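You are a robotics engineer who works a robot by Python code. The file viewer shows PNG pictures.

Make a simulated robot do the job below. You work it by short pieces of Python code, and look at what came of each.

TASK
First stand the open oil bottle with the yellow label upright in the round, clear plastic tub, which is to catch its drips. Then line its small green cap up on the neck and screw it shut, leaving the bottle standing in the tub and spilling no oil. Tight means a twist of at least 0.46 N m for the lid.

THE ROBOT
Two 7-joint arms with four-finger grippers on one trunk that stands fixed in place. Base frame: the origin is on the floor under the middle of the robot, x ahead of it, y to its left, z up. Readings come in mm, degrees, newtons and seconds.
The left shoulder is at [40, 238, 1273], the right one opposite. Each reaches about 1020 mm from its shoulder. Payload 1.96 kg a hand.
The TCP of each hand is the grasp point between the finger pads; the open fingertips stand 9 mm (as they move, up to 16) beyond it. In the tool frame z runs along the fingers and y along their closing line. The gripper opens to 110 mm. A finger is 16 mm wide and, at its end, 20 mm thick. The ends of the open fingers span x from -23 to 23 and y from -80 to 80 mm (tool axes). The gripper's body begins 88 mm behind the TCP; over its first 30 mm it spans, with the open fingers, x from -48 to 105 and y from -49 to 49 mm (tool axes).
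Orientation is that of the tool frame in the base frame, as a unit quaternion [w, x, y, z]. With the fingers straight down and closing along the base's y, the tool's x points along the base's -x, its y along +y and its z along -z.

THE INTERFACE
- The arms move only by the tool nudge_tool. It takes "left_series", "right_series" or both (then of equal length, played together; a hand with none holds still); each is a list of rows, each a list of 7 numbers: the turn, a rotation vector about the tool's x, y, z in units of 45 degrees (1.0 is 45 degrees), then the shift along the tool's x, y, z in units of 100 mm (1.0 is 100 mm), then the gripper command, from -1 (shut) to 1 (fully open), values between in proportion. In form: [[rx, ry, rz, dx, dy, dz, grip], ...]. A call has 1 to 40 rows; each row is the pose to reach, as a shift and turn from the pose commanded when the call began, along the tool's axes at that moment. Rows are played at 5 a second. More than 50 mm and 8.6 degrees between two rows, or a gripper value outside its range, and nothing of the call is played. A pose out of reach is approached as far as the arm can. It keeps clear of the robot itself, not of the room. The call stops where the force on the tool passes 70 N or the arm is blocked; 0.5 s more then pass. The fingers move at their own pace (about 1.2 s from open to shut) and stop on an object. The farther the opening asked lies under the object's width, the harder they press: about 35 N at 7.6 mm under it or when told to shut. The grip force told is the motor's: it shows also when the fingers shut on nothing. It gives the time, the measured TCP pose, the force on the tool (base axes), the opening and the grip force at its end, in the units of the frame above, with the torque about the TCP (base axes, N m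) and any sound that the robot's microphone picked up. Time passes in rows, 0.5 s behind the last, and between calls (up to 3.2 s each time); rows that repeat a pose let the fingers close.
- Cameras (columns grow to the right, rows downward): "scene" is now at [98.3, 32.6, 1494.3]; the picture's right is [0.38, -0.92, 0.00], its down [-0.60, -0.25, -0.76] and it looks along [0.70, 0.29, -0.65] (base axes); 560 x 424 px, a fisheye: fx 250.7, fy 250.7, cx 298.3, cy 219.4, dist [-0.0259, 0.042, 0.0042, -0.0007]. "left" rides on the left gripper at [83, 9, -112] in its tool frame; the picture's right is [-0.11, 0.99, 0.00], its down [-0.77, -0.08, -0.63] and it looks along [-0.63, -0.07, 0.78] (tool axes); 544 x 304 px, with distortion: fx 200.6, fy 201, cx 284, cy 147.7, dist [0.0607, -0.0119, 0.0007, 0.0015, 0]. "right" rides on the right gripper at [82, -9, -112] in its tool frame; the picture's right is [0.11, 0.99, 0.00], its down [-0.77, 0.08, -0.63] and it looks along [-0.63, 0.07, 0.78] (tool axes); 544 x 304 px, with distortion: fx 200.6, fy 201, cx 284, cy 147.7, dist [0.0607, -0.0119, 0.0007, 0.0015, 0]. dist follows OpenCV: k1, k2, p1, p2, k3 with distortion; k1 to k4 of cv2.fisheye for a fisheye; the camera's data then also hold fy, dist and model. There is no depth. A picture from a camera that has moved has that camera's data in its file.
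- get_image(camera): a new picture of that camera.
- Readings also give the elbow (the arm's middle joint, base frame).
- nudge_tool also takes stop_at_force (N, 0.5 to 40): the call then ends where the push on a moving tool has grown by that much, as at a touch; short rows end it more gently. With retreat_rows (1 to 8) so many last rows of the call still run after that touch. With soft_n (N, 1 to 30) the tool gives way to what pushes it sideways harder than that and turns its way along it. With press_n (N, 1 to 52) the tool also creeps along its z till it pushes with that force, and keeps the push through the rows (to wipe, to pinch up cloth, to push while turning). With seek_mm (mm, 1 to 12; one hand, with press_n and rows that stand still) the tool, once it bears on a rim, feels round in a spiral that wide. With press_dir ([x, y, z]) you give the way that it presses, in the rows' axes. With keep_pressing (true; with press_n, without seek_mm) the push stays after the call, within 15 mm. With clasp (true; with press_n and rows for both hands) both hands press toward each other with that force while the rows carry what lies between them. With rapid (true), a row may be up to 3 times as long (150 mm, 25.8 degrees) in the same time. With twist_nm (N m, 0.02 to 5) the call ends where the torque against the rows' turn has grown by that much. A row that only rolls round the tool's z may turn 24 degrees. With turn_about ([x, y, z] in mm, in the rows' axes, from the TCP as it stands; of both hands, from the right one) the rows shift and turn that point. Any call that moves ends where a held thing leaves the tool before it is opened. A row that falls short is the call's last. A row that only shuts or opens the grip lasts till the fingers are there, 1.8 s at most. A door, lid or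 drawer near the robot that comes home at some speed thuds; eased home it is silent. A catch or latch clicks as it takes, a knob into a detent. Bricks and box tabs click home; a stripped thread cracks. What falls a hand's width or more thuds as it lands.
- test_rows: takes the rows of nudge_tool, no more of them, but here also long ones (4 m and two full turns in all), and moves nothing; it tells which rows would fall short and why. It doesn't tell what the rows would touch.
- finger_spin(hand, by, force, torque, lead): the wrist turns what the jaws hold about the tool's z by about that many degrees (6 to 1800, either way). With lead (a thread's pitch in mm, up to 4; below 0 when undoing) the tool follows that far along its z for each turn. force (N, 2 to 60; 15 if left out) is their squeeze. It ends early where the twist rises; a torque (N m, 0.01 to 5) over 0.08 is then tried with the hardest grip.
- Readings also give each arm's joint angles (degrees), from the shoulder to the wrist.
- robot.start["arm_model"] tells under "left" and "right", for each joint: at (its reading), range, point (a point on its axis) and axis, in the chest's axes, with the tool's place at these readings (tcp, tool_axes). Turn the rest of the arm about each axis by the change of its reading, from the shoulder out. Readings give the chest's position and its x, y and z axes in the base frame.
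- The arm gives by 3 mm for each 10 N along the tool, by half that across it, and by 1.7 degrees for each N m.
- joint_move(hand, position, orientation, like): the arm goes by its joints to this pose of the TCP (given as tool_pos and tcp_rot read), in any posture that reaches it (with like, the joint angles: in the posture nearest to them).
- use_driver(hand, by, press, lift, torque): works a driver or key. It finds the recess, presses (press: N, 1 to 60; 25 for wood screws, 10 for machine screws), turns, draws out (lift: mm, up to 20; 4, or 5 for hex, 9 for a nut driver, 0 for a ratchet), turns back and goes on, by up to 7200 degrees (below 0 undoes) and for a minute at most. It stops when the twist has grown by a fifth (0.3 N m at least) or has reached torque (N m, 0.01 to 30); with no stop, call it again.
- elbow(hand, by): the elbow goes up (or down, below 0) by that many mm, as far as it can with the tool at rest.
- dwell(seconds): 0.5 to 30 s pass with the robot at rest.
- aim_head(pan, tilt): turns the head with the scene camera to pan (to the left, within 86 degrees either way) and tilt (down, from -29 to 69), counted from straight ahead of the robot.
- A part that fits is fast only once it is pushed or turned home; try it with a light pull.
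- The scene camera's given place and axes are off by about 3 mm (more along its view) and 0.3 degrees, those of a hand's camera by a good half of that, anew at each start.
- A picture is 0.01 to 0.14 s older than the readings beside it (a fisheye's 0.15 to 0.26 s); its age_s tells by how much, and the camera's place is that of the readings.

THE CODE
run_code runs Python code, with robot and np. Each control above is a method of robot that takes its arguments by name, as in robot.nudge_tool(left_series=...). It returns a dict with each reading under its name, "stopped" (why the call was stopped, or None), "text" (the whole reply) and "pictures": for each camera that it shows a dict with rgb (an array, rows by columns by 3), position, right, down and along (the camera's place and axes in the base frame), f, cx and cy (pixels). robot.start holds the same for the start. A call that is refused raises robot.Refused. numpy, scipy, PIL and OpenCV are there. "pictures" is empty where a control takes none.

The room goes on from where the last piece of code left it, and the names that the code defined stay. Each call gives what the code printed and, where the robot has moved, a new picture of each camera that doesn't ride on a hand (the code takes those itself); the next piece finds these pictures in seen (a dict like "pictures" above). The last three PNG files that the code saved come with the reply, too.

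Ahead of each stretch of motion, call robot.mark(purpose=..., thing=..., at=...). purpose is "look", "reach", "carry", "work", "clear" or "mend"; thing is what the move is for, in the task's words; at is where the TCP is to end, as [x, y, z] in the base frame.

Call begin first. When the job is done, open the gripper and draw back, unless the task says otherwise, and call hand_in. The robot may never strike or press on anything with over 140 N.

Request:
begin()

```text
The code runs in /workdir/runs/start0.
time: 0.0
left_tool_pos: [407.9, 181.5, 1265.0]
left_tcp_rot: [-0.001, -0.033, 0.999, -0.001]
left_ft_force: [-0.1, 0.4, -0.8]
left_torque: [-0.01, -0.01, 0.02]
left_gripper_width: 109.7
left_grasp_force: 0.0
left_joint angles: [110.8, 42.3, -77.3, 124.7, -107.1, 127.8, -134.6]
left_elbow: [362.2, 512.1, 1405.6]
right_tool_pos: [351.6, -101.7, 1269.9]
right_tcp_rot: [0.0, -0.031, 1.0, 0.002]
right_ft_force: [0.0, 0.2, -0.1]
right_torque: [-0.01, 0.01, 0.0]
right_gripper_width: 110.1
right_grasp_force: 0.1
right_joint angles: [113.5, 30.9, -75.3, 129.1, -97.7, 119.2, -121.0]
right_elbow: [402.5, -436.1, 1438.3]
chest position: [1.0, 1.3, 1272.8]
chest axes: [[1.0, 0.0, 0.0], [0.0, 1.0, 0.0], [0.0, 0.0, 1.0]]
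head pan, tilt: [22.6, 40.3]
at 0 s; pictures: scene
```

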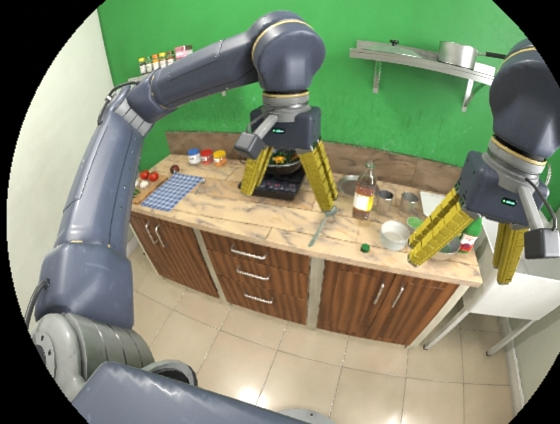

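```python
from PIL import Image
import cv2, json
print(robot.start.keys())
print(robot.start['text'])
print(robot.start['arm_model'])
P={}
for c in ['scene','left','right']:
    r=robot.get_image(camera=c)
    p=r['pictures'][c]; P[c]=p
    print(c,{k:v for k,v in p.items() if k!='rgb'})
    im=Image.fromarray(p['rgb']); im=im.resize((im.width*2,im.height*2),Image.LANCZOS); im.save(f'{c}0.png')
```

```text
dict_keys(['stopped', 'text', 'time', 'left_tool_pos', 'left_tcp_rot', 'left_ft_force', 'left_torque', 'left_gripper_width', 'left_grasp_force', 'left_joint angles', 'left_elbow', 'right_tool_pos', 'right_tcp_rot', 'right_ft_force', 'right_torque', 'right_gripper_width', 'right_grasp_force', 'right_joint angles', 'right_elbow', 'chest position', 'chest axes', 'head pan, tilt', 'pictures', 'arm_model'])
time: 0.0
left_tool_pos: [407.9, 181.5, 1265.0]
left_tcp_rot: [-0.001, -0.033, 0.999, -0.001]
left_ft_force: [-0.1, 0.4, -0.8]
left_torque: [-0.01, -0.01, 0.02]
left_gripper_width: 109.7
left_grasp_force: 0.0
left_joint angles: [110.8, 42.3, -77.3, 124.7, -107.1, 127.8, -134.6]
left_elbow: [362.2, 512.1, 1405.6]
right_tool_pos: [351.6, -101.7, 1269.9]
right_tcp_rot: [0.0, -0.031, 1.0, 0.002]
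right_ft_force: [0.0, 0.2, -0.1]
right_torque: [-0.01, 0.01, 0.0]
right_gripper_width: 110.1
right_grasp_force: 0.1
right_joint angles: [113.5, 30.9, -75.3, 129.1, -97.7, 119.2, -121.0]
right_elbow: [402.5, -436.1, 1438.3]
chest position: [1.0, 1.3, 1272.8]
chest axes: [[1.0, 0.0, 0.0], [0.0, 1.0, 0.0], [0.0, 0.0, 1.0]]
head pan, tilt: [22.6, 40.3]
{'left': {'at': [110.81, 42.29, -77.26, 124.73, -107.07, 127.83, -134.61], 'range': [[-66.0, 170.0], [-23.0, 147.0], [-147.0, 147.0], [2.0, 144.0], [-164.0, 164.0], [-164.0, 164.0], [-172.0, 172.0]], 'point': [[40.0, 161.1, 0.0], [40.0, 238.3, 0.0], [131.8, 327.6, 34.9], [363.7, 512.2, 130.8], [397.6, 409.6, 169.5], [408.4, 181.5, 218.8], [408.3, 181.4, 163.8]], 'axis': [[0.0, -1.0, 0.0], [-0.3552, 0.0, 0.9348], [-0.6915, -0.6728, -0.2628], [0.4852, -0.1632, -0.859], [-0.0459, 0.9763, -0.2114], [0.5766, 0.6473, 0.4986], [0.0008, 0.0017, 1.0]], 'slides': [False, False, False, False, False, False, False], 'tcp': [408.2, 181.1, -9.0], 'tool_axes': [[-0.9979, -0.0643, 0.0009], [-0.0642, 0.9979, -0.0017], [-0.0008, -0.0017, -1.0]]}, 'right': {'at': [113.51, 30.89, -75.34, 129.14, -97.7, 119.23, -121.03], 'range': [[-66.0, 170.0], [-23.0, 147.0], [-147.0, 147.0], [2.0, 144.0], [-164.0, 164.0], [-164.0, 164.0], [-172.0, 172.0]], 'point': [[40.0, -161.1, 0.0], [40.0, -238.3, 0.0], [144.5, -306.5, 45.5], [400.0, -438.0, 165.7], [403.2, -327.5, 196.4], [351.3, -101.4, 223.9], [351.3, -101.3, 168.9]], 'axis': [[0.0, -1.0, 0.0], [0.399, 0.0, -0.917], [0.7869, -0.5133, 0.3424], [-0.5051, -0.2171, 0.8353], [-0.2219, 0.968, 0.1175], [-0.7681, 0.4012, -0.499], [-0.0008, 0.0013, -1.0]], 'slides': [False, False, False, False, False, False, False], 'tcp': [351.2, -101.1, -4.0], 'tool_axes': [[-0.9982, -0.0607, 0.0007], [-0.0607, 0.9982, 0.0014],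 [-0.0008, 0.0013, -1.0]]}}
scene {'position': array([  98.3,   32.6, 1494.3]), 'right': array([ 0.3842, -0.9232,  0.    ]), 'down': array([-0.5966, -0.2483, -0.7631]), 'along': array([ 0.7046,  0.2932, -0.6462]), 'f': 250.7, 'cx': 298.3, 'cy': 219.4, 'fy': 250.7, 'dist': array([-0.0259,  0.042 ,  0.0042, -0.0007]), 'model': 'fisheye', 'age_s': 0.254}
left {'position': array([ 325.9,  184.9, 1375.1]), 'right': array([ 0.0414,  0.9991, -0.0021]), 'down': array([ 0.7768, -0.0309,  0.6289]), 'along': array([ 0.6284, -0.0276, -0.7774]), 'f': 200.6, 'cx': 284.0, 'cy': 147.7, 'fy': 201.0, 'dist': array([ 0.0607, -0.0119,  0.0007,  0.0015,  0.    ]), 'model': 'radial', 'age_s': 0.022}
right {'position': array([ 270.9, -115.1, 1380. ]), 'right': array([-0.1656,  0.9862,  0.0017]), 'down': array([0.7673, 0.1277, 0.6284]), 'along': array([ 0.6195,  0.1053, -0.7779]), 'f': 200.6, 'cx': 284.0, 'cy': 147.7, 'fy': 201.0, 'dist': array([ 0.0607, -0.0119,  0.0007,  0.0015,  0.    ]), 'model': 'radial', 'age_s': 0.045}
at 0 s; pictures: scene0.png, left0.png, right0.png
```

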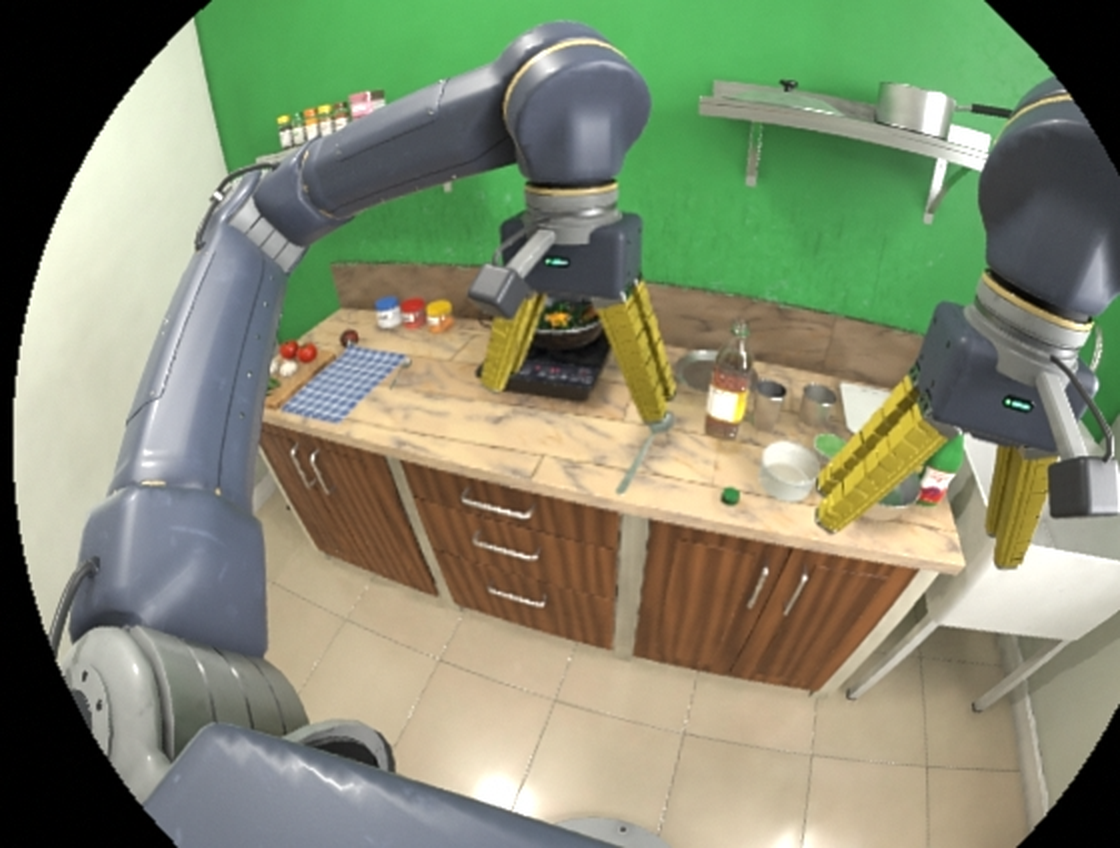

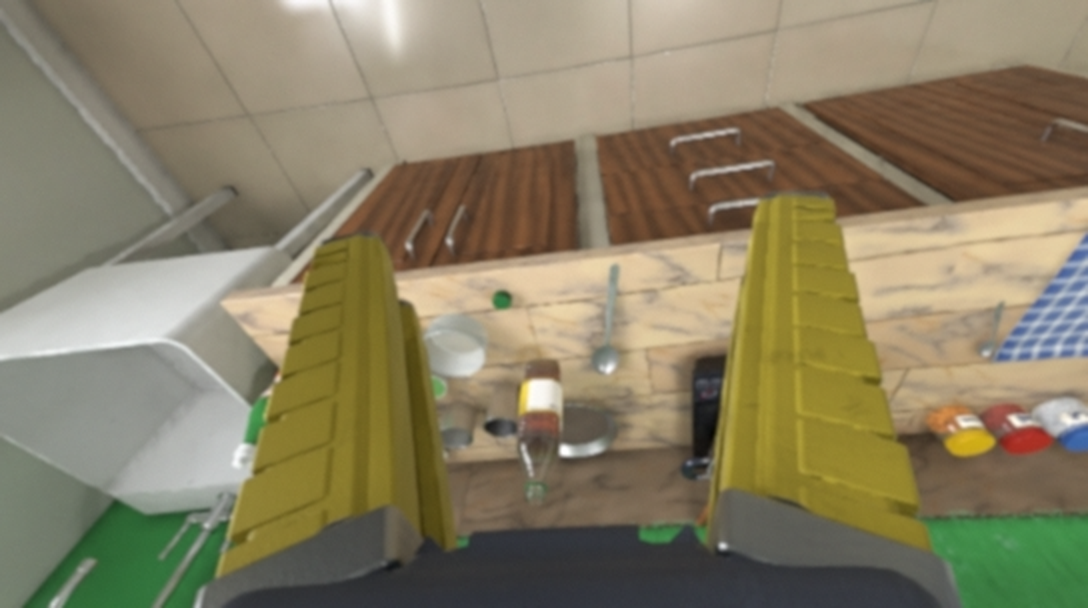

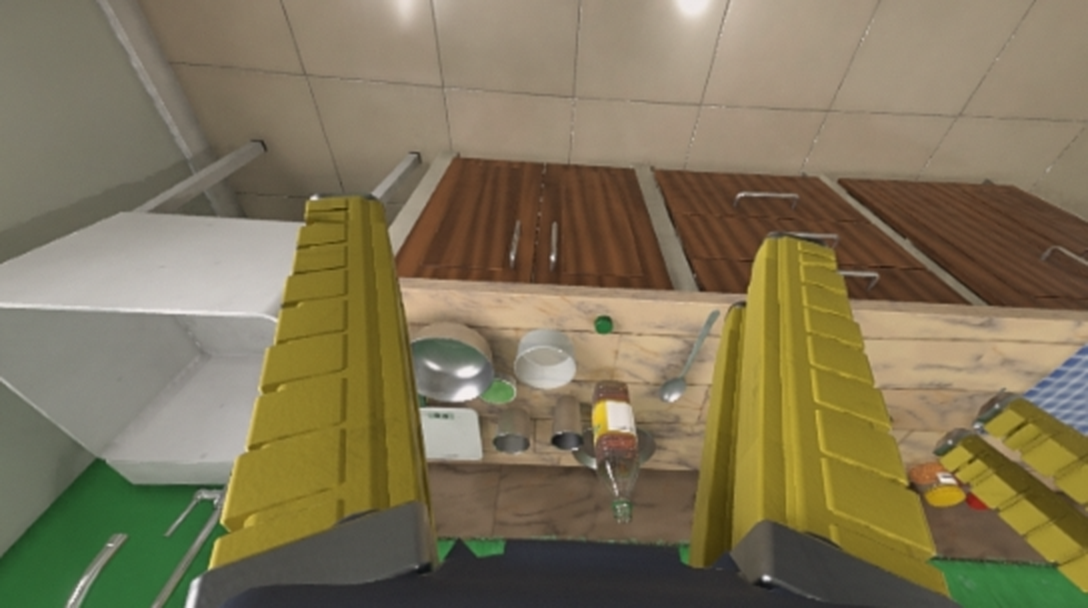

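```python
from scipy.spatial.transform import Rotation as Rot
from PIL import ImageDraw
def Kof(p): return np.array([[p['f'],0,p['cx']],[0,p['fy'],p['cy']],[0,0,1.]])
def Rof(p): return np.stack([p['right'],p['down'],p['along']],1)
def ray(p,uv):
    pts=np.array(uv,float).reshape(1,1,2)
    if p['model']=='fisheye': n=cv2.fisheye.undistortPoints(pts,Kof(p),np.array(p['dist'],float))[0,0]
    else: n=cv2.undistortPointsIter(pts,Kof(p),np.array(p['dist'],float),None,None,(3,100,1e-9))[0,0]
    d=Rof(p)@np.array([n[0],n[1],1.]); return np.array(p['position'],float),d/np.linalg.norm(d)
def proj(p,X):
    X=np.array(X,float).reshape(-1,3); c=(X-p['position'])@Rof(p)
    if p['model']=='fisheye': return cv2.fisheye.projectPoints(c.reshape(-1,1,3),np.zeros(3),np.zeros(3),Kof(p),np.array(p['dist'],float))[0].reshape(-1,2)
    return cv2.projectPoints(c.reshape(-1,1,3),np.zeros(3),np.zeros(3),Kof(p),np.array(p['dist'],float))[0].reshape(-1,2)
def tri(obs):
    A=np.zeros((3,3));b=np.zeros(3);rs=[ray(p,uv) for p,uv in obs]
    for o,d in rs:
        M=np.eye(3)-np.outer(d,d);A+=M;b+=M@o
    X=np.linalg.solve(A,b)
    return X.round(1),[round(float(np.linalg.norm(np.cross(X-o,d))),1) for o,d in rs]
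def onz(p,uv,z):
    o,d=ray(p,uv); return (o+d*(z-o[2])/d[2]).round(1)
def crop(p,box,s,name,pts=None,lines=None,step=10,gam=1.0):
    x0,y0,x1,y1=box
    a=p['rgb']
    if gam!=1: a=(255*(a/255.)**gam).astype(np.uint8)
    im=Image.fromarray(a).crop(box).resize(((x1-x0)*s,(y1-y0)*s),Image.BICUBIC)
    d=ImageDraw.Draw(im)
    f=lambda u,v:((u-x0+.5)*s,(v-y0+.5)*s)
    for u in range((x0//step+1)*step,x1,step):
        X,_=f(u,0); d.line([X,0,X,8],fill=(255,0,0)); d.text((X+2,8),str(u),fill=(255,0,0))
    for v in range((y0//step+1)*step,y1,step):
        _,Y=f(0,v); d.line([0,Y,8,Y],fill=(255,0,0)); d.text((10,Y-5),str(v),fill=(255,0,0))
    if pts is not None:
        for u,v in pts:
            X,Y=f(u,v); d.ellipse([X-1.5,Y-1.5,X+1.5,Y+1.5],fill=(255,0,255))
    if lines is not None:
        for L in lines: d.line([f(u,v) for u,v in L],fill=(255,0,255))
    im.save(name); return im
crop(P['scene'],(330,150,440,265),8,'a.png')
crop(P['left'],(200,130,320,260),8,'b.png')
crop(P['right'],(235,145,355,270),8,'c.png')
```

```text
at 0 s; pictures: a.png, b.png, c.png
```

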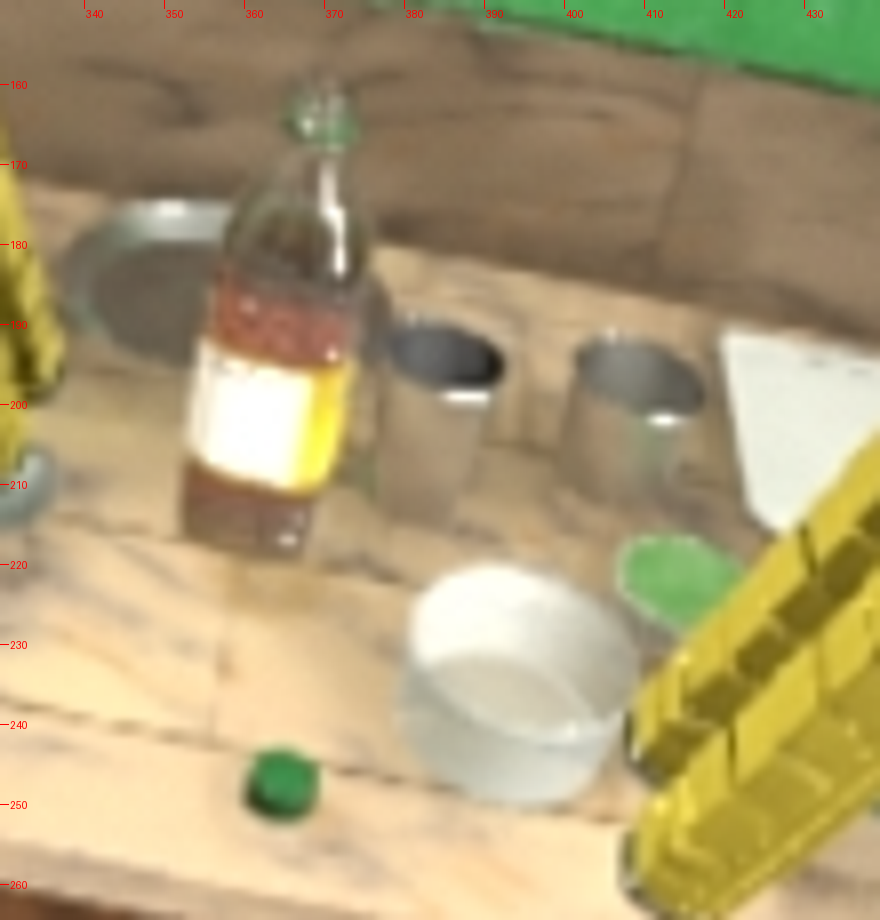

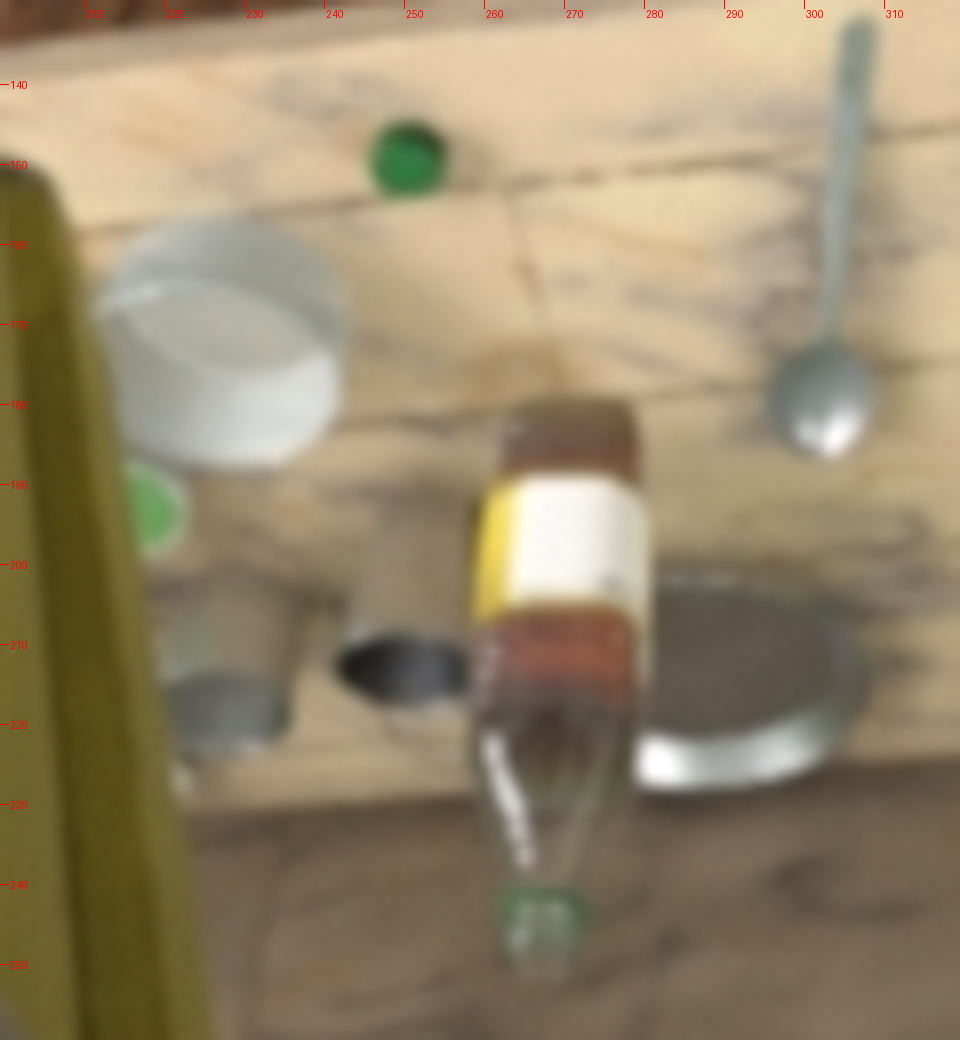

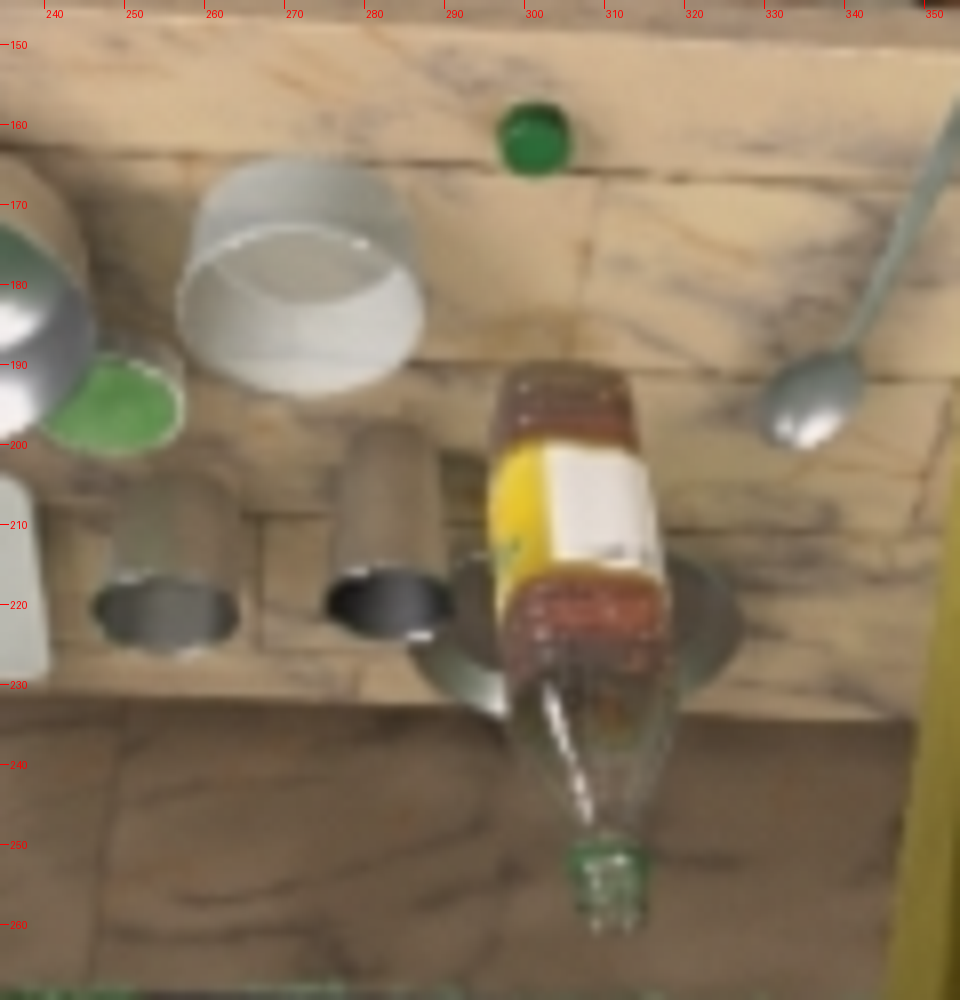

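```python
S,L,R=P['scene'],P['left'],P['right']
def c2(box,s,x,y): return (box[0]+x/s-.5, box[1]+y/s-.5)
bs,bl,br=(330,150),(200,130),(235,145)
def T(a,b,c):
    obs=[]
    if a: obs.append((S,c2(bs,8,*a)))
    if b: obs.append((L,c2(bl,8,*b)))
    if c: obs.append((R,c2(br,8,*c)))
    return tri(obs)
print('cap centre',T((282,786),(409,160),(535,139)))
print('cap top',T((285,776),(406,169),(535,148)))
print('ring',T((322,124),(545,913),(608,866)))
print('mouth',T((325,95),(544,960),(613,915)))
print('tub rim',T((524,654),(218,375),(301,310)))
print('tub base',T((503,727),(238,295),(303,232)))
print('plank corner',T((215,745),(508,186),(600,172)))
print('cup1 top',T((446,358),(403,670),(389,603)))
print('cup2 top',T((640,378),(222,712),(166,612)))
print('green',T((685,580),None,(113,405)))
print('spoon',T(None,(822,398),(811,400)))
print('bottle base front',T((245,555),(572,396),(566,364)))
print('label yellow edge top',T((318,368),(510,615),(553,565)))
print('label yellow edge bot',T((300,490),(518,480),(546,443)))
```

```text
cap centre (array([789.2,  42.4, 805.9]), [2.1, 0.6, 2.0])
cap top (array([789. ,  42. , 812.8]), [2.4, 0.6, 2.2])
ring (array([ 993.7,  102. , 1050.2]), [0.9, 0.5, 1.4])
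mouth (array([ 994.5,  102.7, 1068. ]), [1.2, 0.8, 0.3])
tub rim (array([887.1, -58.8, 843.9]), [1.1, 0.3, 1.2])
tub base (array([884.9, -60.2, 793.2]), [2.3, 0.9, 1.5])
plank corner (array([818.5,  82.7, 792.1]), [1.6, 0.5, 1.7])
cup1 top (array([1053. ,   13.7,  897. ]), [2.1, 0.8, 1.9])
cup2 top (array([1133.2, -104.3,  866.8]), [2.2, 0.8, 2.7])
green (array([1012.8, -148.5,  819.2]), [3.1, 3.1])
spoon (array([949.3, 233.2, 812.3]), [0.9, 0.9])
bottle base front (array([969. , 100.3, 791.2]), [3.3, 1.6, 1.9])
label yellow edge top (array([962.9,  80.1, 927.1]), [2.8, 1.7, 4.5])
label yellow edge bot (array([951. ,  78.2, 859.9]), [2.9, 1.5, 1.9])
at 0 s; pictures: none, as the robot has not moved
```

```python
state=dict(robot.start)
def q2R(q): return Rot.from_quat([q[1],q[2],q[3],q[0]])
def R2q(Rm): 
    q=Rm.as_quat(); return [q[3],q[0],q[1],q[2]]
def pose(h,st=None):
    st=st or state
    return np.array(st[h+'_tool_pos'],float), q2R(st[h+'_tcp_rot'])
def ori(yaw,tilt,roll=0):
    # tilt from straight down toward the horizontal heading 'yaw'; roll about tool z (0: camera on the robot's side/below)
    R0=Rot.from_matrix(np.array([[-1,0,0],[0,1,0],[0,0,-1.]]))
    return Rot.from_euler('z',yaw,degrees=True)*Rot.from_euler('y',-tilt,degrees=True)*R0*Rot.from_euler('z',roll,degrees=True)
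def row(p0,R0,p,Rt,g):
    return list((R0.inv()*Rt).as_rotvec(degrees=True)/45)+list(R0.inv().apply(np.array(p)-p0)/100)+[g]
def test(h,p,Rt,g=1):
    p0,R0=pose(h)
    try:
        r=robot.test_rows(**{h+'_series':[[float(x) for x in row(p0,R0,p,Rt,g)]]})
        return r['text']
    except robot.Refused as e: return 'REF '+str(e)
print(test('right',[886,-59,1070],ori(10,0)))
print(test('right',[886,-59,1070],ori(10,30)))
print(test('right',[789,42,810],ori(20,0)))
print(test('right',[789,42,810],ori(20,30)))
print(test('left',[995,102,960],ori(-8,72)))
print(test('left',[995,102,900],ori(-8,72)))
print(test('left',[995,102,900],ori(-8,90)))
```

```text
right hand would fall short: row 1 (row 1: joint 7 at its end (1 is at the shoulder); short by 171.0 mm and 2.0 degrees; no clear posture reaches the last pose from here)
every row is in reach
right hand would fall short: row 1 (row 1: joint 7 at its end (1 is at the shoulder); short by 101.0 mm and 2.0 degrees; no clear posture reaches the last pose from here)
every row is in reach
left hand would fall short: row 1 (row 1: joint 5 at its end (1 is at the shoulder); short by 95.0 mm and 11.0 degrees; another posture of the arm reaches the last pose)
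left hand would fall short: row 1 (row 1: joint 5 at its end (1 is at the shoulder); short by 137.0 mm and 14.0 degrees; no clear posture reaches the last pose from here)
left hand would fall short: row 1 (row 1: joint 5 at its end (1 is at the shoulder); short by 281.0 mm and 36.0 degrees; no clear posture reaches the last pose from here)
at 0 s; pictures: scene
```

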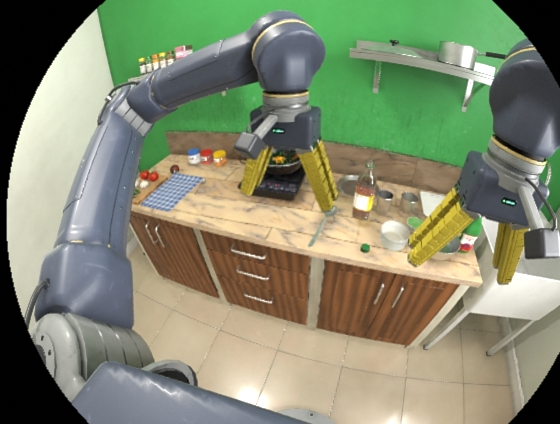

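```python
from scipy.optimize import least_squares
AM=robot.start['arm_model']; CH=np.array([0,0,1273.])
def rodr(a,t):
    K=np.array([[0,-a[2],a[1]],[a[2],0,-a[0]],[-a[1],a[0],0]]); return np.eye(3)+np.sin(t)*K+(1-np.cos(t))*K@K
MD={h:dict(at=np.array(AM[h]['at']),pt=np.array(AM[h]['point']),ax=np.array([np.array(a)/np.linalg.norm(a) for a in AM[h]['axis']]),rg=np.array(AM[h]['range']),tcp=np.array(AM[h]['tcp']),T=np.array(AM[h]['tool_axes']).T) for h in AM}
def fk(h,q,full=False):
    m=MD[h]; Rm=np.eye(3); t=np.zeros(3); pts=[];axs=[]
    for i in range(7):
        pts.append(Rm@m['pt'][i]+t+CH); axs.append(Rm@m['ax'][i])
        Ri=rodr(m['ax'][i],np.radians(q[i]-m['at'][i])); ti=m['pt'][i]-Ri@m['pt'][i]
        t=Rm@ti+t; Rm=Rm@Ri
    p=Rm@m['tcp']+t+CH
    if full: return p,Rm@m['T'],np.array(pts),np.array(axs)
    return p,Rm@m['T']
for h in MD:
    m=MD[h]
    print(h,[round(np.degrees(np.arccos(m['ax'][i]@m['ax'][i+1])),1) for i in range(6)])
    for i in range(6):
        n=np.cross(m['ax'][i],m['ax'][i+1]); print('  dist',i,round((m['pt'][i+1]-m['pt'][i])@n/np.linalg.norm(n),1),end='')
    print()
    for q4 in [2,5,10,15,20,30,40,60]:
        q=m['at'].copy(); q[3]=q4; p,Rm,pts,axs=fk(h,q,True); print('  q4',q4,np.linalg.norm(pts[5]-pts[1]).round(1),end='')
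    print()
    for q6 in [0,20,40,60,80,100,120,140,164]:
        q=m['at'].copy(); q[5]=q6; p,Rm,pts,axs=fk(h,q,True); fa=(pts[5]-pts[4]); fa/=np.linalg.norm(fa); print('  q6',q6,np.degrees(np.arccos(fa@Rm[:,2])).round(1),end='')
    print()
```

```text
left [np.float64(90.0), np.float64(90.0), np.float64(90.0), np.float64(90.0), np.float64(60.0), np.float64(60.0)]
  dist 0 0.0  dist 1 0.0  dist 2 33.0  dist 3 33.1  dist 4 0.1  dist 5 -0.0
  q4 2 787.1  q4 5 788.2  q4 10 788.9  q4 15 788.1  q4 20 785.8  q4 30 776.8  q4 40 762.0  q4 60 715.5
code5:26: RuntimeWarning: invalid value encountered in arccos
  q=m['at'].copy(); q[5]=q6; p,Rm,pts,axs=fk(h,q,True); fa=(pts[5]-pts[4]); fa/=np.linalg.norm(fa); print('  q6',q6,np.degrees(np.arccos(fa@Rm[:,2])).round(1),end='')
  q6 0 nan  q6 20 17.3  q6 40 34.4  q6 60 51.3  q6 80 67.6  q6 100 83.1  q6 120 97.1  q6 140 108.9  q6 164 118.1
right [np.float64(90.0), np.float64(90.0), np.float64(90.0), np.float64(90.0), np.float64(60.0), np.float64(60.0)]
  dist 0 0.0  dist 1 0.0  dist 2 -33.1  dist 3 -33.1  dist 4 0.1  dist 5 -0.0
  q4 2 787.0  q4 5 788.2  q4 10 788.8  q4 15 788.0  q4 20 785.7  q4 30 776.8  q4 40 762.0  q4 60 715.5
  q6 0 nan  q6 20 17.3  q6 40 34.5  q6 60 51.3  q6 80 67.7  q6 100 83.1  q6 120 97.2  q6 140 108.9  q6 164 118.1
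at 0 s; pictures: none, as the robot has not moved
```

```python
def rectify(p,c,zr=(780,1090),w=60,s=3):
    # picture resampled on the vertical plane through c that faces the camera
    d=np.array([c[0]-p['position'][0],c[1]-p['position'][1],0.]); d/=np.linalg.norm(d); rt=np.array([d[1],-d[0],0])
    us=np.arange(-w,w,1/s); zs=np.arange(zr[1],zr[0],-1/s)
    U,Z=np.meshgrid(us,zs); X=np.array([c[0],c[1],0])+U[...,None]*rt+Z[...,None]*np.array([0,0,1.])
    uv=proj(p,X.reshape(-1,3)).reshape(U.shape+(2,)).astype(np.float32)
    im=Image.fromarray(cv2.remap(p['rgb'],uv[...,0],uv[...,1],cv2.INTER_CUBIC)); dr=ImageDraw.Draw(im)
    st=20 if s<6 else 10 if s<10 else 5
    for z in range((int(zr[0])//st+1)*st,int(zr[1]),st):
        y=(zr[1]-z)*s; dr.line([0,y,10,y],fill=(255,0,0)); dr.text((12,y-5),str(z),fill=(255,0,0))
    for u in range(-(w//st)*st,w,st):
        x=(u+w)*s; dr.line([x,0,x,10],fill=(255,0,0)); dr.text((x+2,10),str(u),fill=(255,0,0))
        for z in range((int(zr[0])//st+1)*st,int(zr[1]),st):
            y=(zr[1]-z)*s; dr.ellipse([x-1,y-1,x+1,y+1],fill=(0,255,255) if u else (255,0,255))
    return im
def hcat(ims,name):
    W=sum(i.width for i in ims);H=max(i.height for i in ims);o=Image.new('RGB',(W,H));x=0
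    for i in ims: o.paste(i,(x,0));x+=i.width
    o.save(name)
hcat([rectify(p,(994,102)) for p in (S,L,R)],'a.png')
hcat([rectify(p,(886,-59),(740,900),80,2.5) for p in (S,L,R)],'b.png')
hcat([rectify(p,(789,42),(770,840),30,6) for p in (S,L,R)],'c.png')
```

```text
at 0 s; pictures: a.png, b.png, c.png
```

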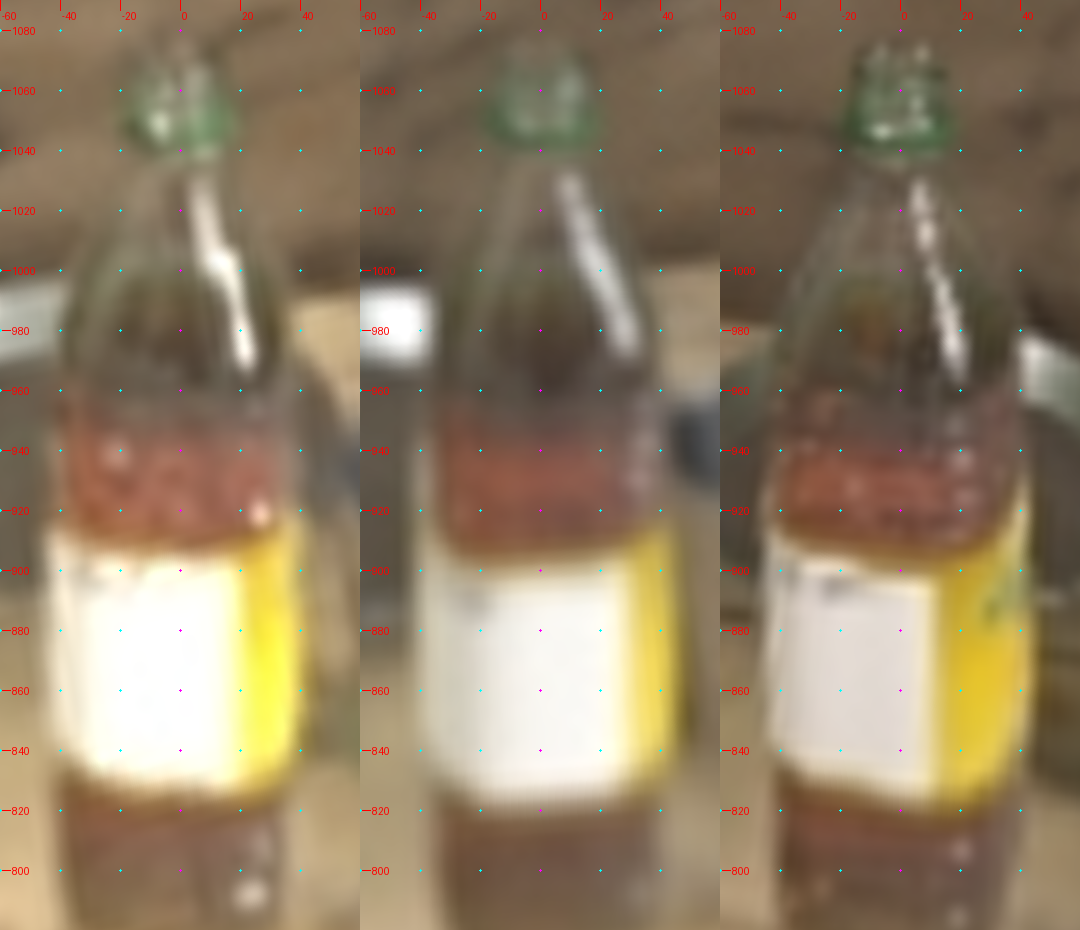

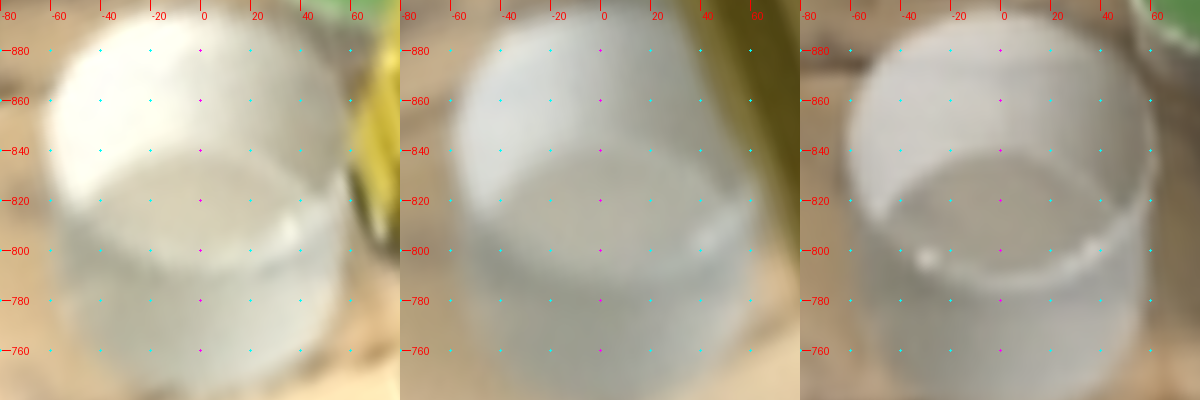

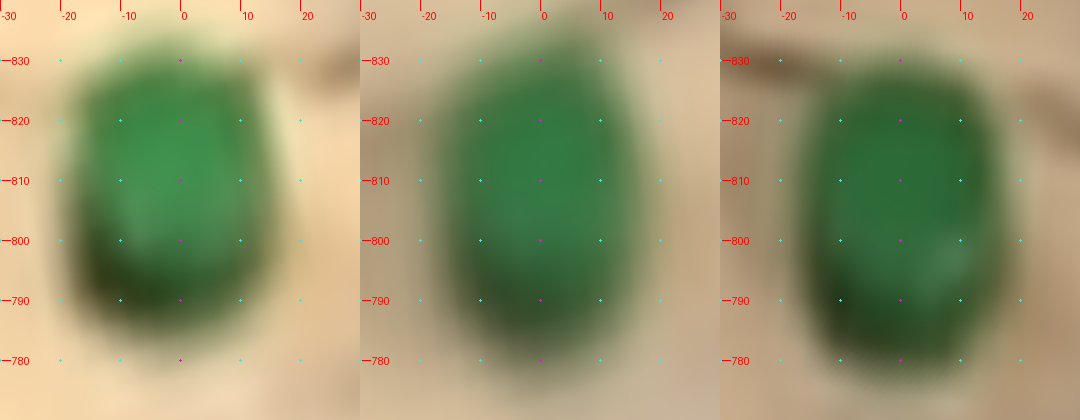

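```python
def toolpts(h,pts,st=None):
    p,Rr=pose(h,st); return p+Rr.apply(np.array(pts,float))
tp=[[x,y,9] for x in (-23,-7,7,23) for y in (-80,-55,55,80)]+[[0,0,0]]
crop(S,(225,100,355,225),8,'a.png',pts=proj(S,toolpts('left',tp)))
crop(S,(395,140,560,300),6,'b.png',pts=proj(S,toolpts('right',tp)))
crop(R,(80,80,544,304),3,'c.png',pts=np.vstack([proj(R,toolpts('right',tp)),proj(R,toolpts('left',tp))]),step=20)
```

```text
at 0 s; pictures: a.png, b.png, c.png
```

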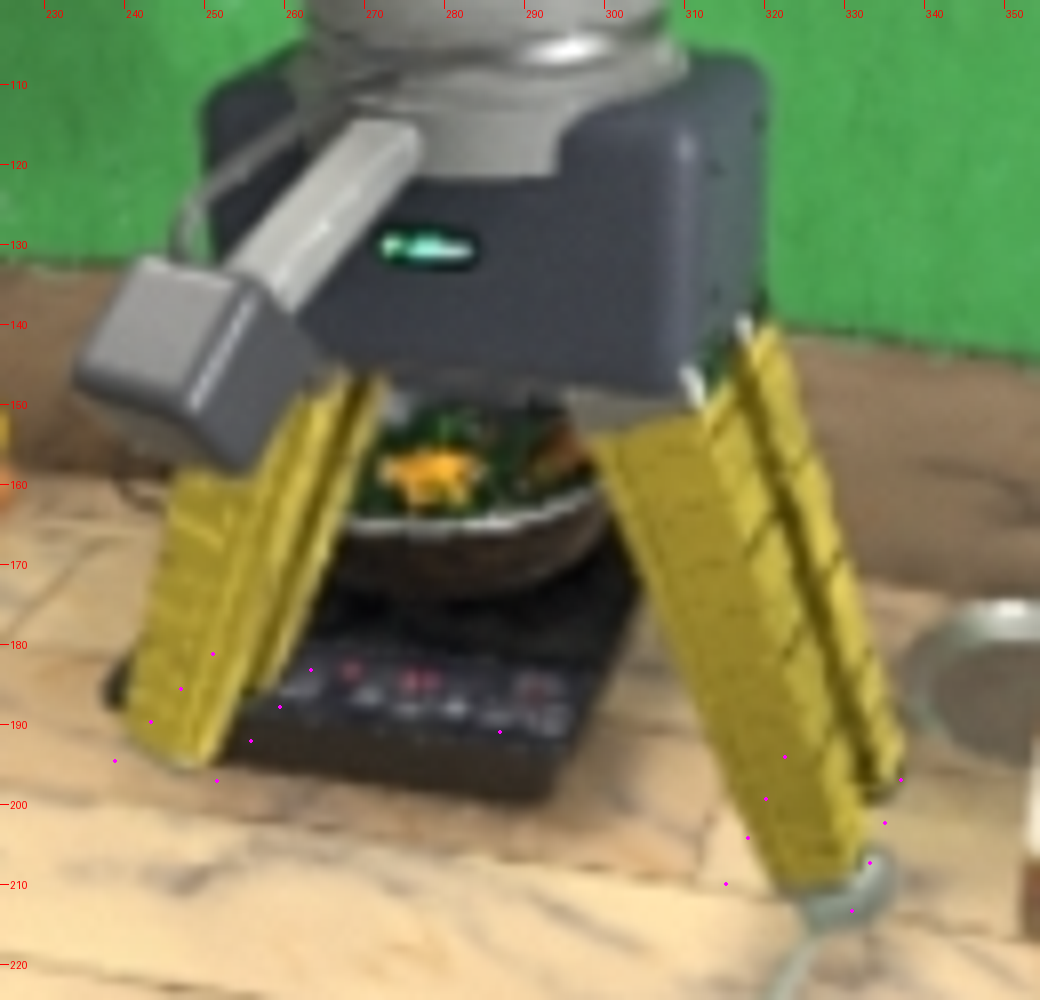

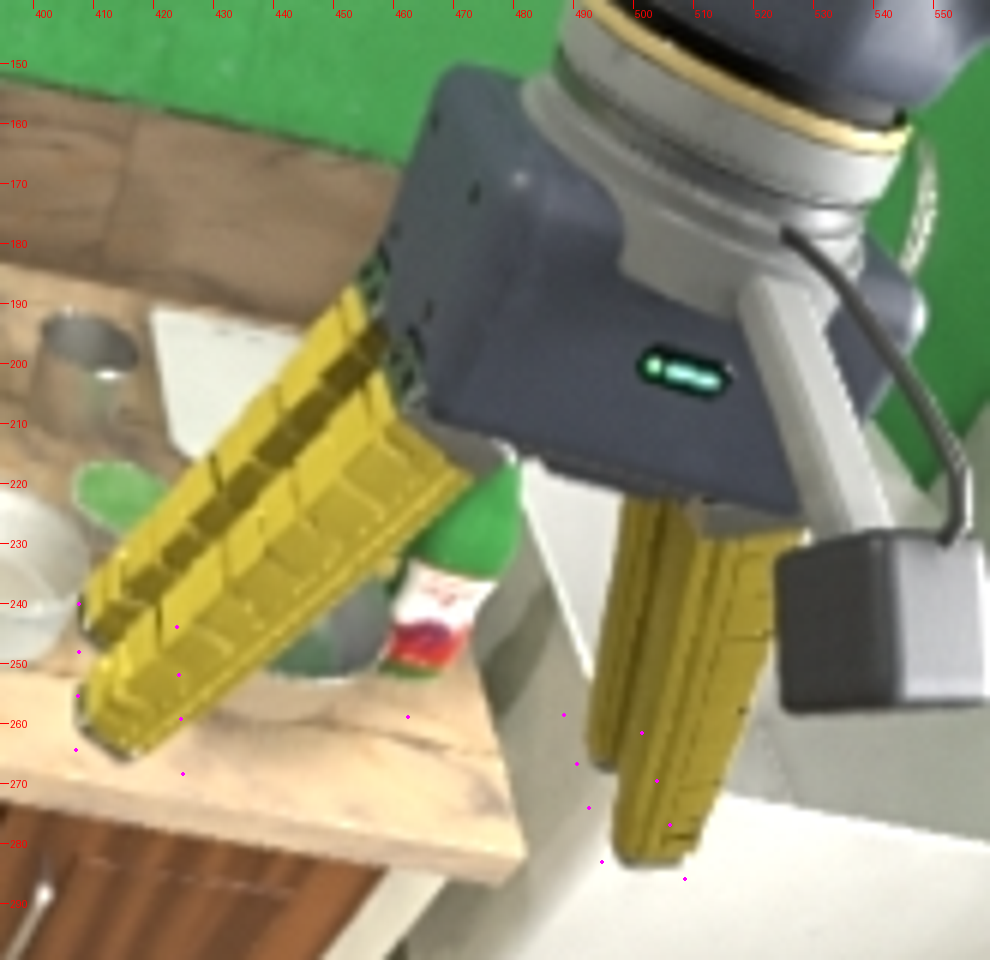

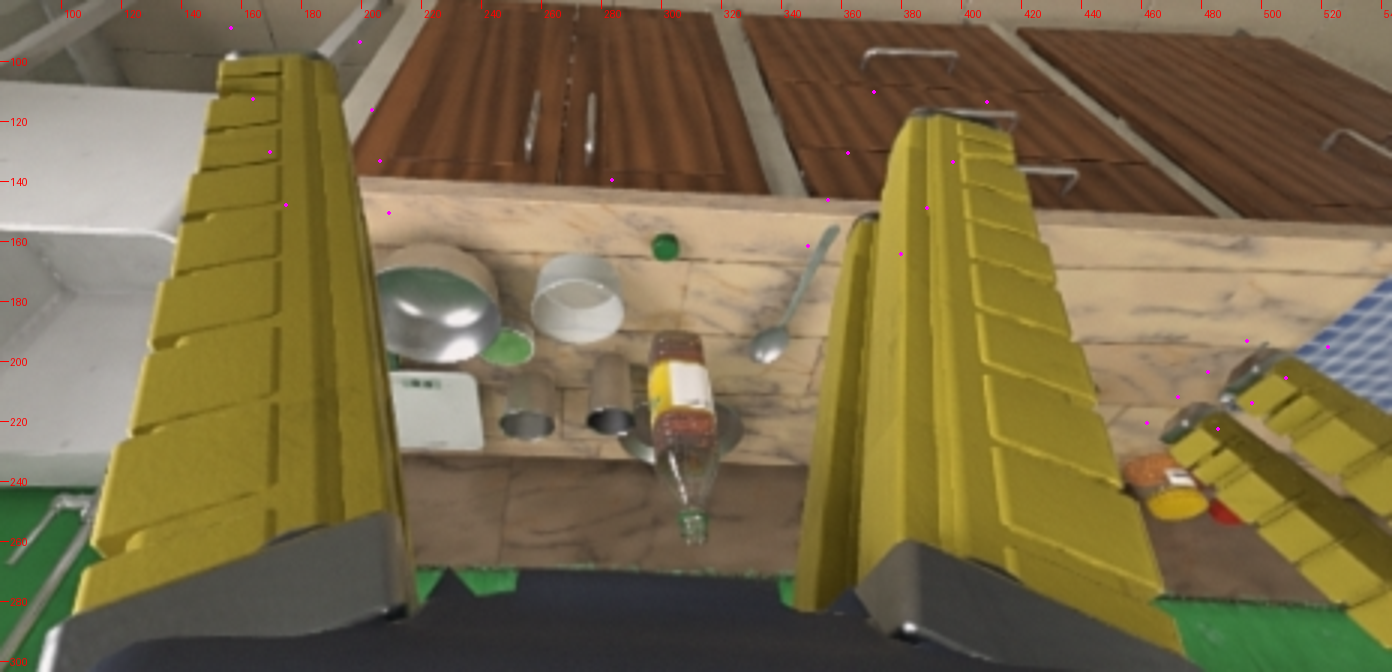

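```python
def planeview(p,O,eu,ev,ur,vr,s,st=10,gam=1.0):
    us=np.arange(ur[0],ur[1],1/s); vs=np.arange(vr[1],vr[0],-1/s)
    U,V=np.meshgrid(us,vs); X=np.array(O,float)+U[...,None]*np.array(eu,float)+V[...,None]*np.array(ev,float)
    uv=proj(p,X.reshape(-1,3)).reshape(U.shape+(2,)).astype(np.float32)
    a=cv2.remap(p['rgb'],uv[...,0],uv[...,1],cv2.INTER_CUBIC)
    if gam!=1: a=(255*(a/255.)**gam).astype(np.uint8)
    im=Image.fromarray(a); dr=ImageDraw.Draw(im)
    vv=range((int(vr[0])//st+1)*st,int(vr[1]),st)
    for v in vv:
        y=(vr[1]-v)*s; dr.text((2,y-5),str(v),fill=(255,0,0))
    for u in range((int(ur[0])//st+1)*st,int(ur[1]),st):
        x=(u-ur[0])*s; dr.text((x-4,2),str(u),fill=(255,0,0))
        for v in vv:
            y=(vr[1]-v)*s; dr.ellipse([x-1,y-1,x+1,y+1],fill=(0,255,255) if u and v else (255,0,255))
    return im
def toolview(p,h,x,ur=(-90,90),vr=(-100,30),s=6,st_=None):
    p0,R0=pose(h,st_); M=R0.as_matrix(); return planeview(p,p0+x*M[:,0],M[:,1],M[:,2],ur,vr,s)
toolview(R,'right',22).save('a.png')
def rowsfor(h,poses,st=None):
    p0,R0=pose(h,st); return [[float(x) for x in row(p0,R0,p,Rt,g)] for p,Rt,g in poses]
def testp(h,poses):
    try: return robot.test_rows(**{h+'_series':rowsfor(h,poses)})['text']
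    except robot.Refused as e: return 'REF '+str(e)
def at(c,Rt,off): return np.array(c,float)-Rt.apply(off)
off=[15,0,5]
for th in (35,40,45):
  for y0 in (55,60,65):
    ps=[(at([789,42,870],ori(25,th),off),ori(25,th),0),(at([789,42,806],ori(25,th),off),ori(25,th),0),(at([760,-120,1100],ori(40,th),off),ori(40,th),0)]
    for y in [y0,30,0,-20,-30,-35,-40]: ps.append((at([884,-59,1068],ori(y,th),off),ori(y,th),0))
    print(th,y0,testp('right',ps))
```

```text
35 55 right hand would fall short: row 3, 4, 5, 6 (row 3: joint 7 at its end (1 is at the shoulder); short by 25.0 mm and 1.0 degrees; no clear posture reaches the last pose from here; it does with the tool turned by [19.0, -16.0, 17.0] degrees about the base axes)
35 60 right hand would fall short: row 3, 4, 5, 6 (row 3: joint 7 at its end (1 is at the shoulder); short by 25.0 mm and 1.0 degrees; no clear posture reaches the last pose from here; it does with the tool turned by [19.0, -16.0, 17.0] degrees about the base axes)
35 65 right hand would fall short: row 3, 4, 5, 6 (row 3: joint 7 at its end (1 is at the shoulder); short by 25.0 mm and 1.0 degrees; no clear posture reaches the last pose from here; it does with the tool turned by [19.0, -16.0, 17.0] degrees about the base axes)
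40 55 right hand would fall short: row 4, 5 (row 4: joint 7 at its end (1 is at the shoulder); short by 139.0 mm and 15.0 degrees; another posture of the arm reaches the last pose)
40 60 right hand would fall short: row 4, 5 (row 4: joint 7 at its end (1 is at the shoulder); short by 138.0 mm and 20.0 degrees; another posture of the arm reaches the last pose)
40 65 right hand would fall short: row 4, 5 (row 4: joint 7 at its end (1 is at the shoulder); short by 139.0 mm and 25.0 degrees; another posture of the arm reaches the last pose)
45 55 right hand would fall short: row 4, 5 (row 4: joint 7 at its end (1 is at the shoulder); short by 122.0 mm and 13.0 degrees; another posture of the arm reaches the last pose)
45 60 right hand would fall short: row 4, 5 (row 4: joint 7 at its end (1 is at the shoulder); short by 126.0 mm and 19.0 degrees; another posture of the arm reaches the last pose)
45 65 right hand would fall short: row 4, 5 (row 4: joint 7 at its end (1 is at the shoulder); short by 128.0 mm and 23.0 degrees; another posture of the arm reaches the last pose)
at 0 s; pictures: scene, a.png
```

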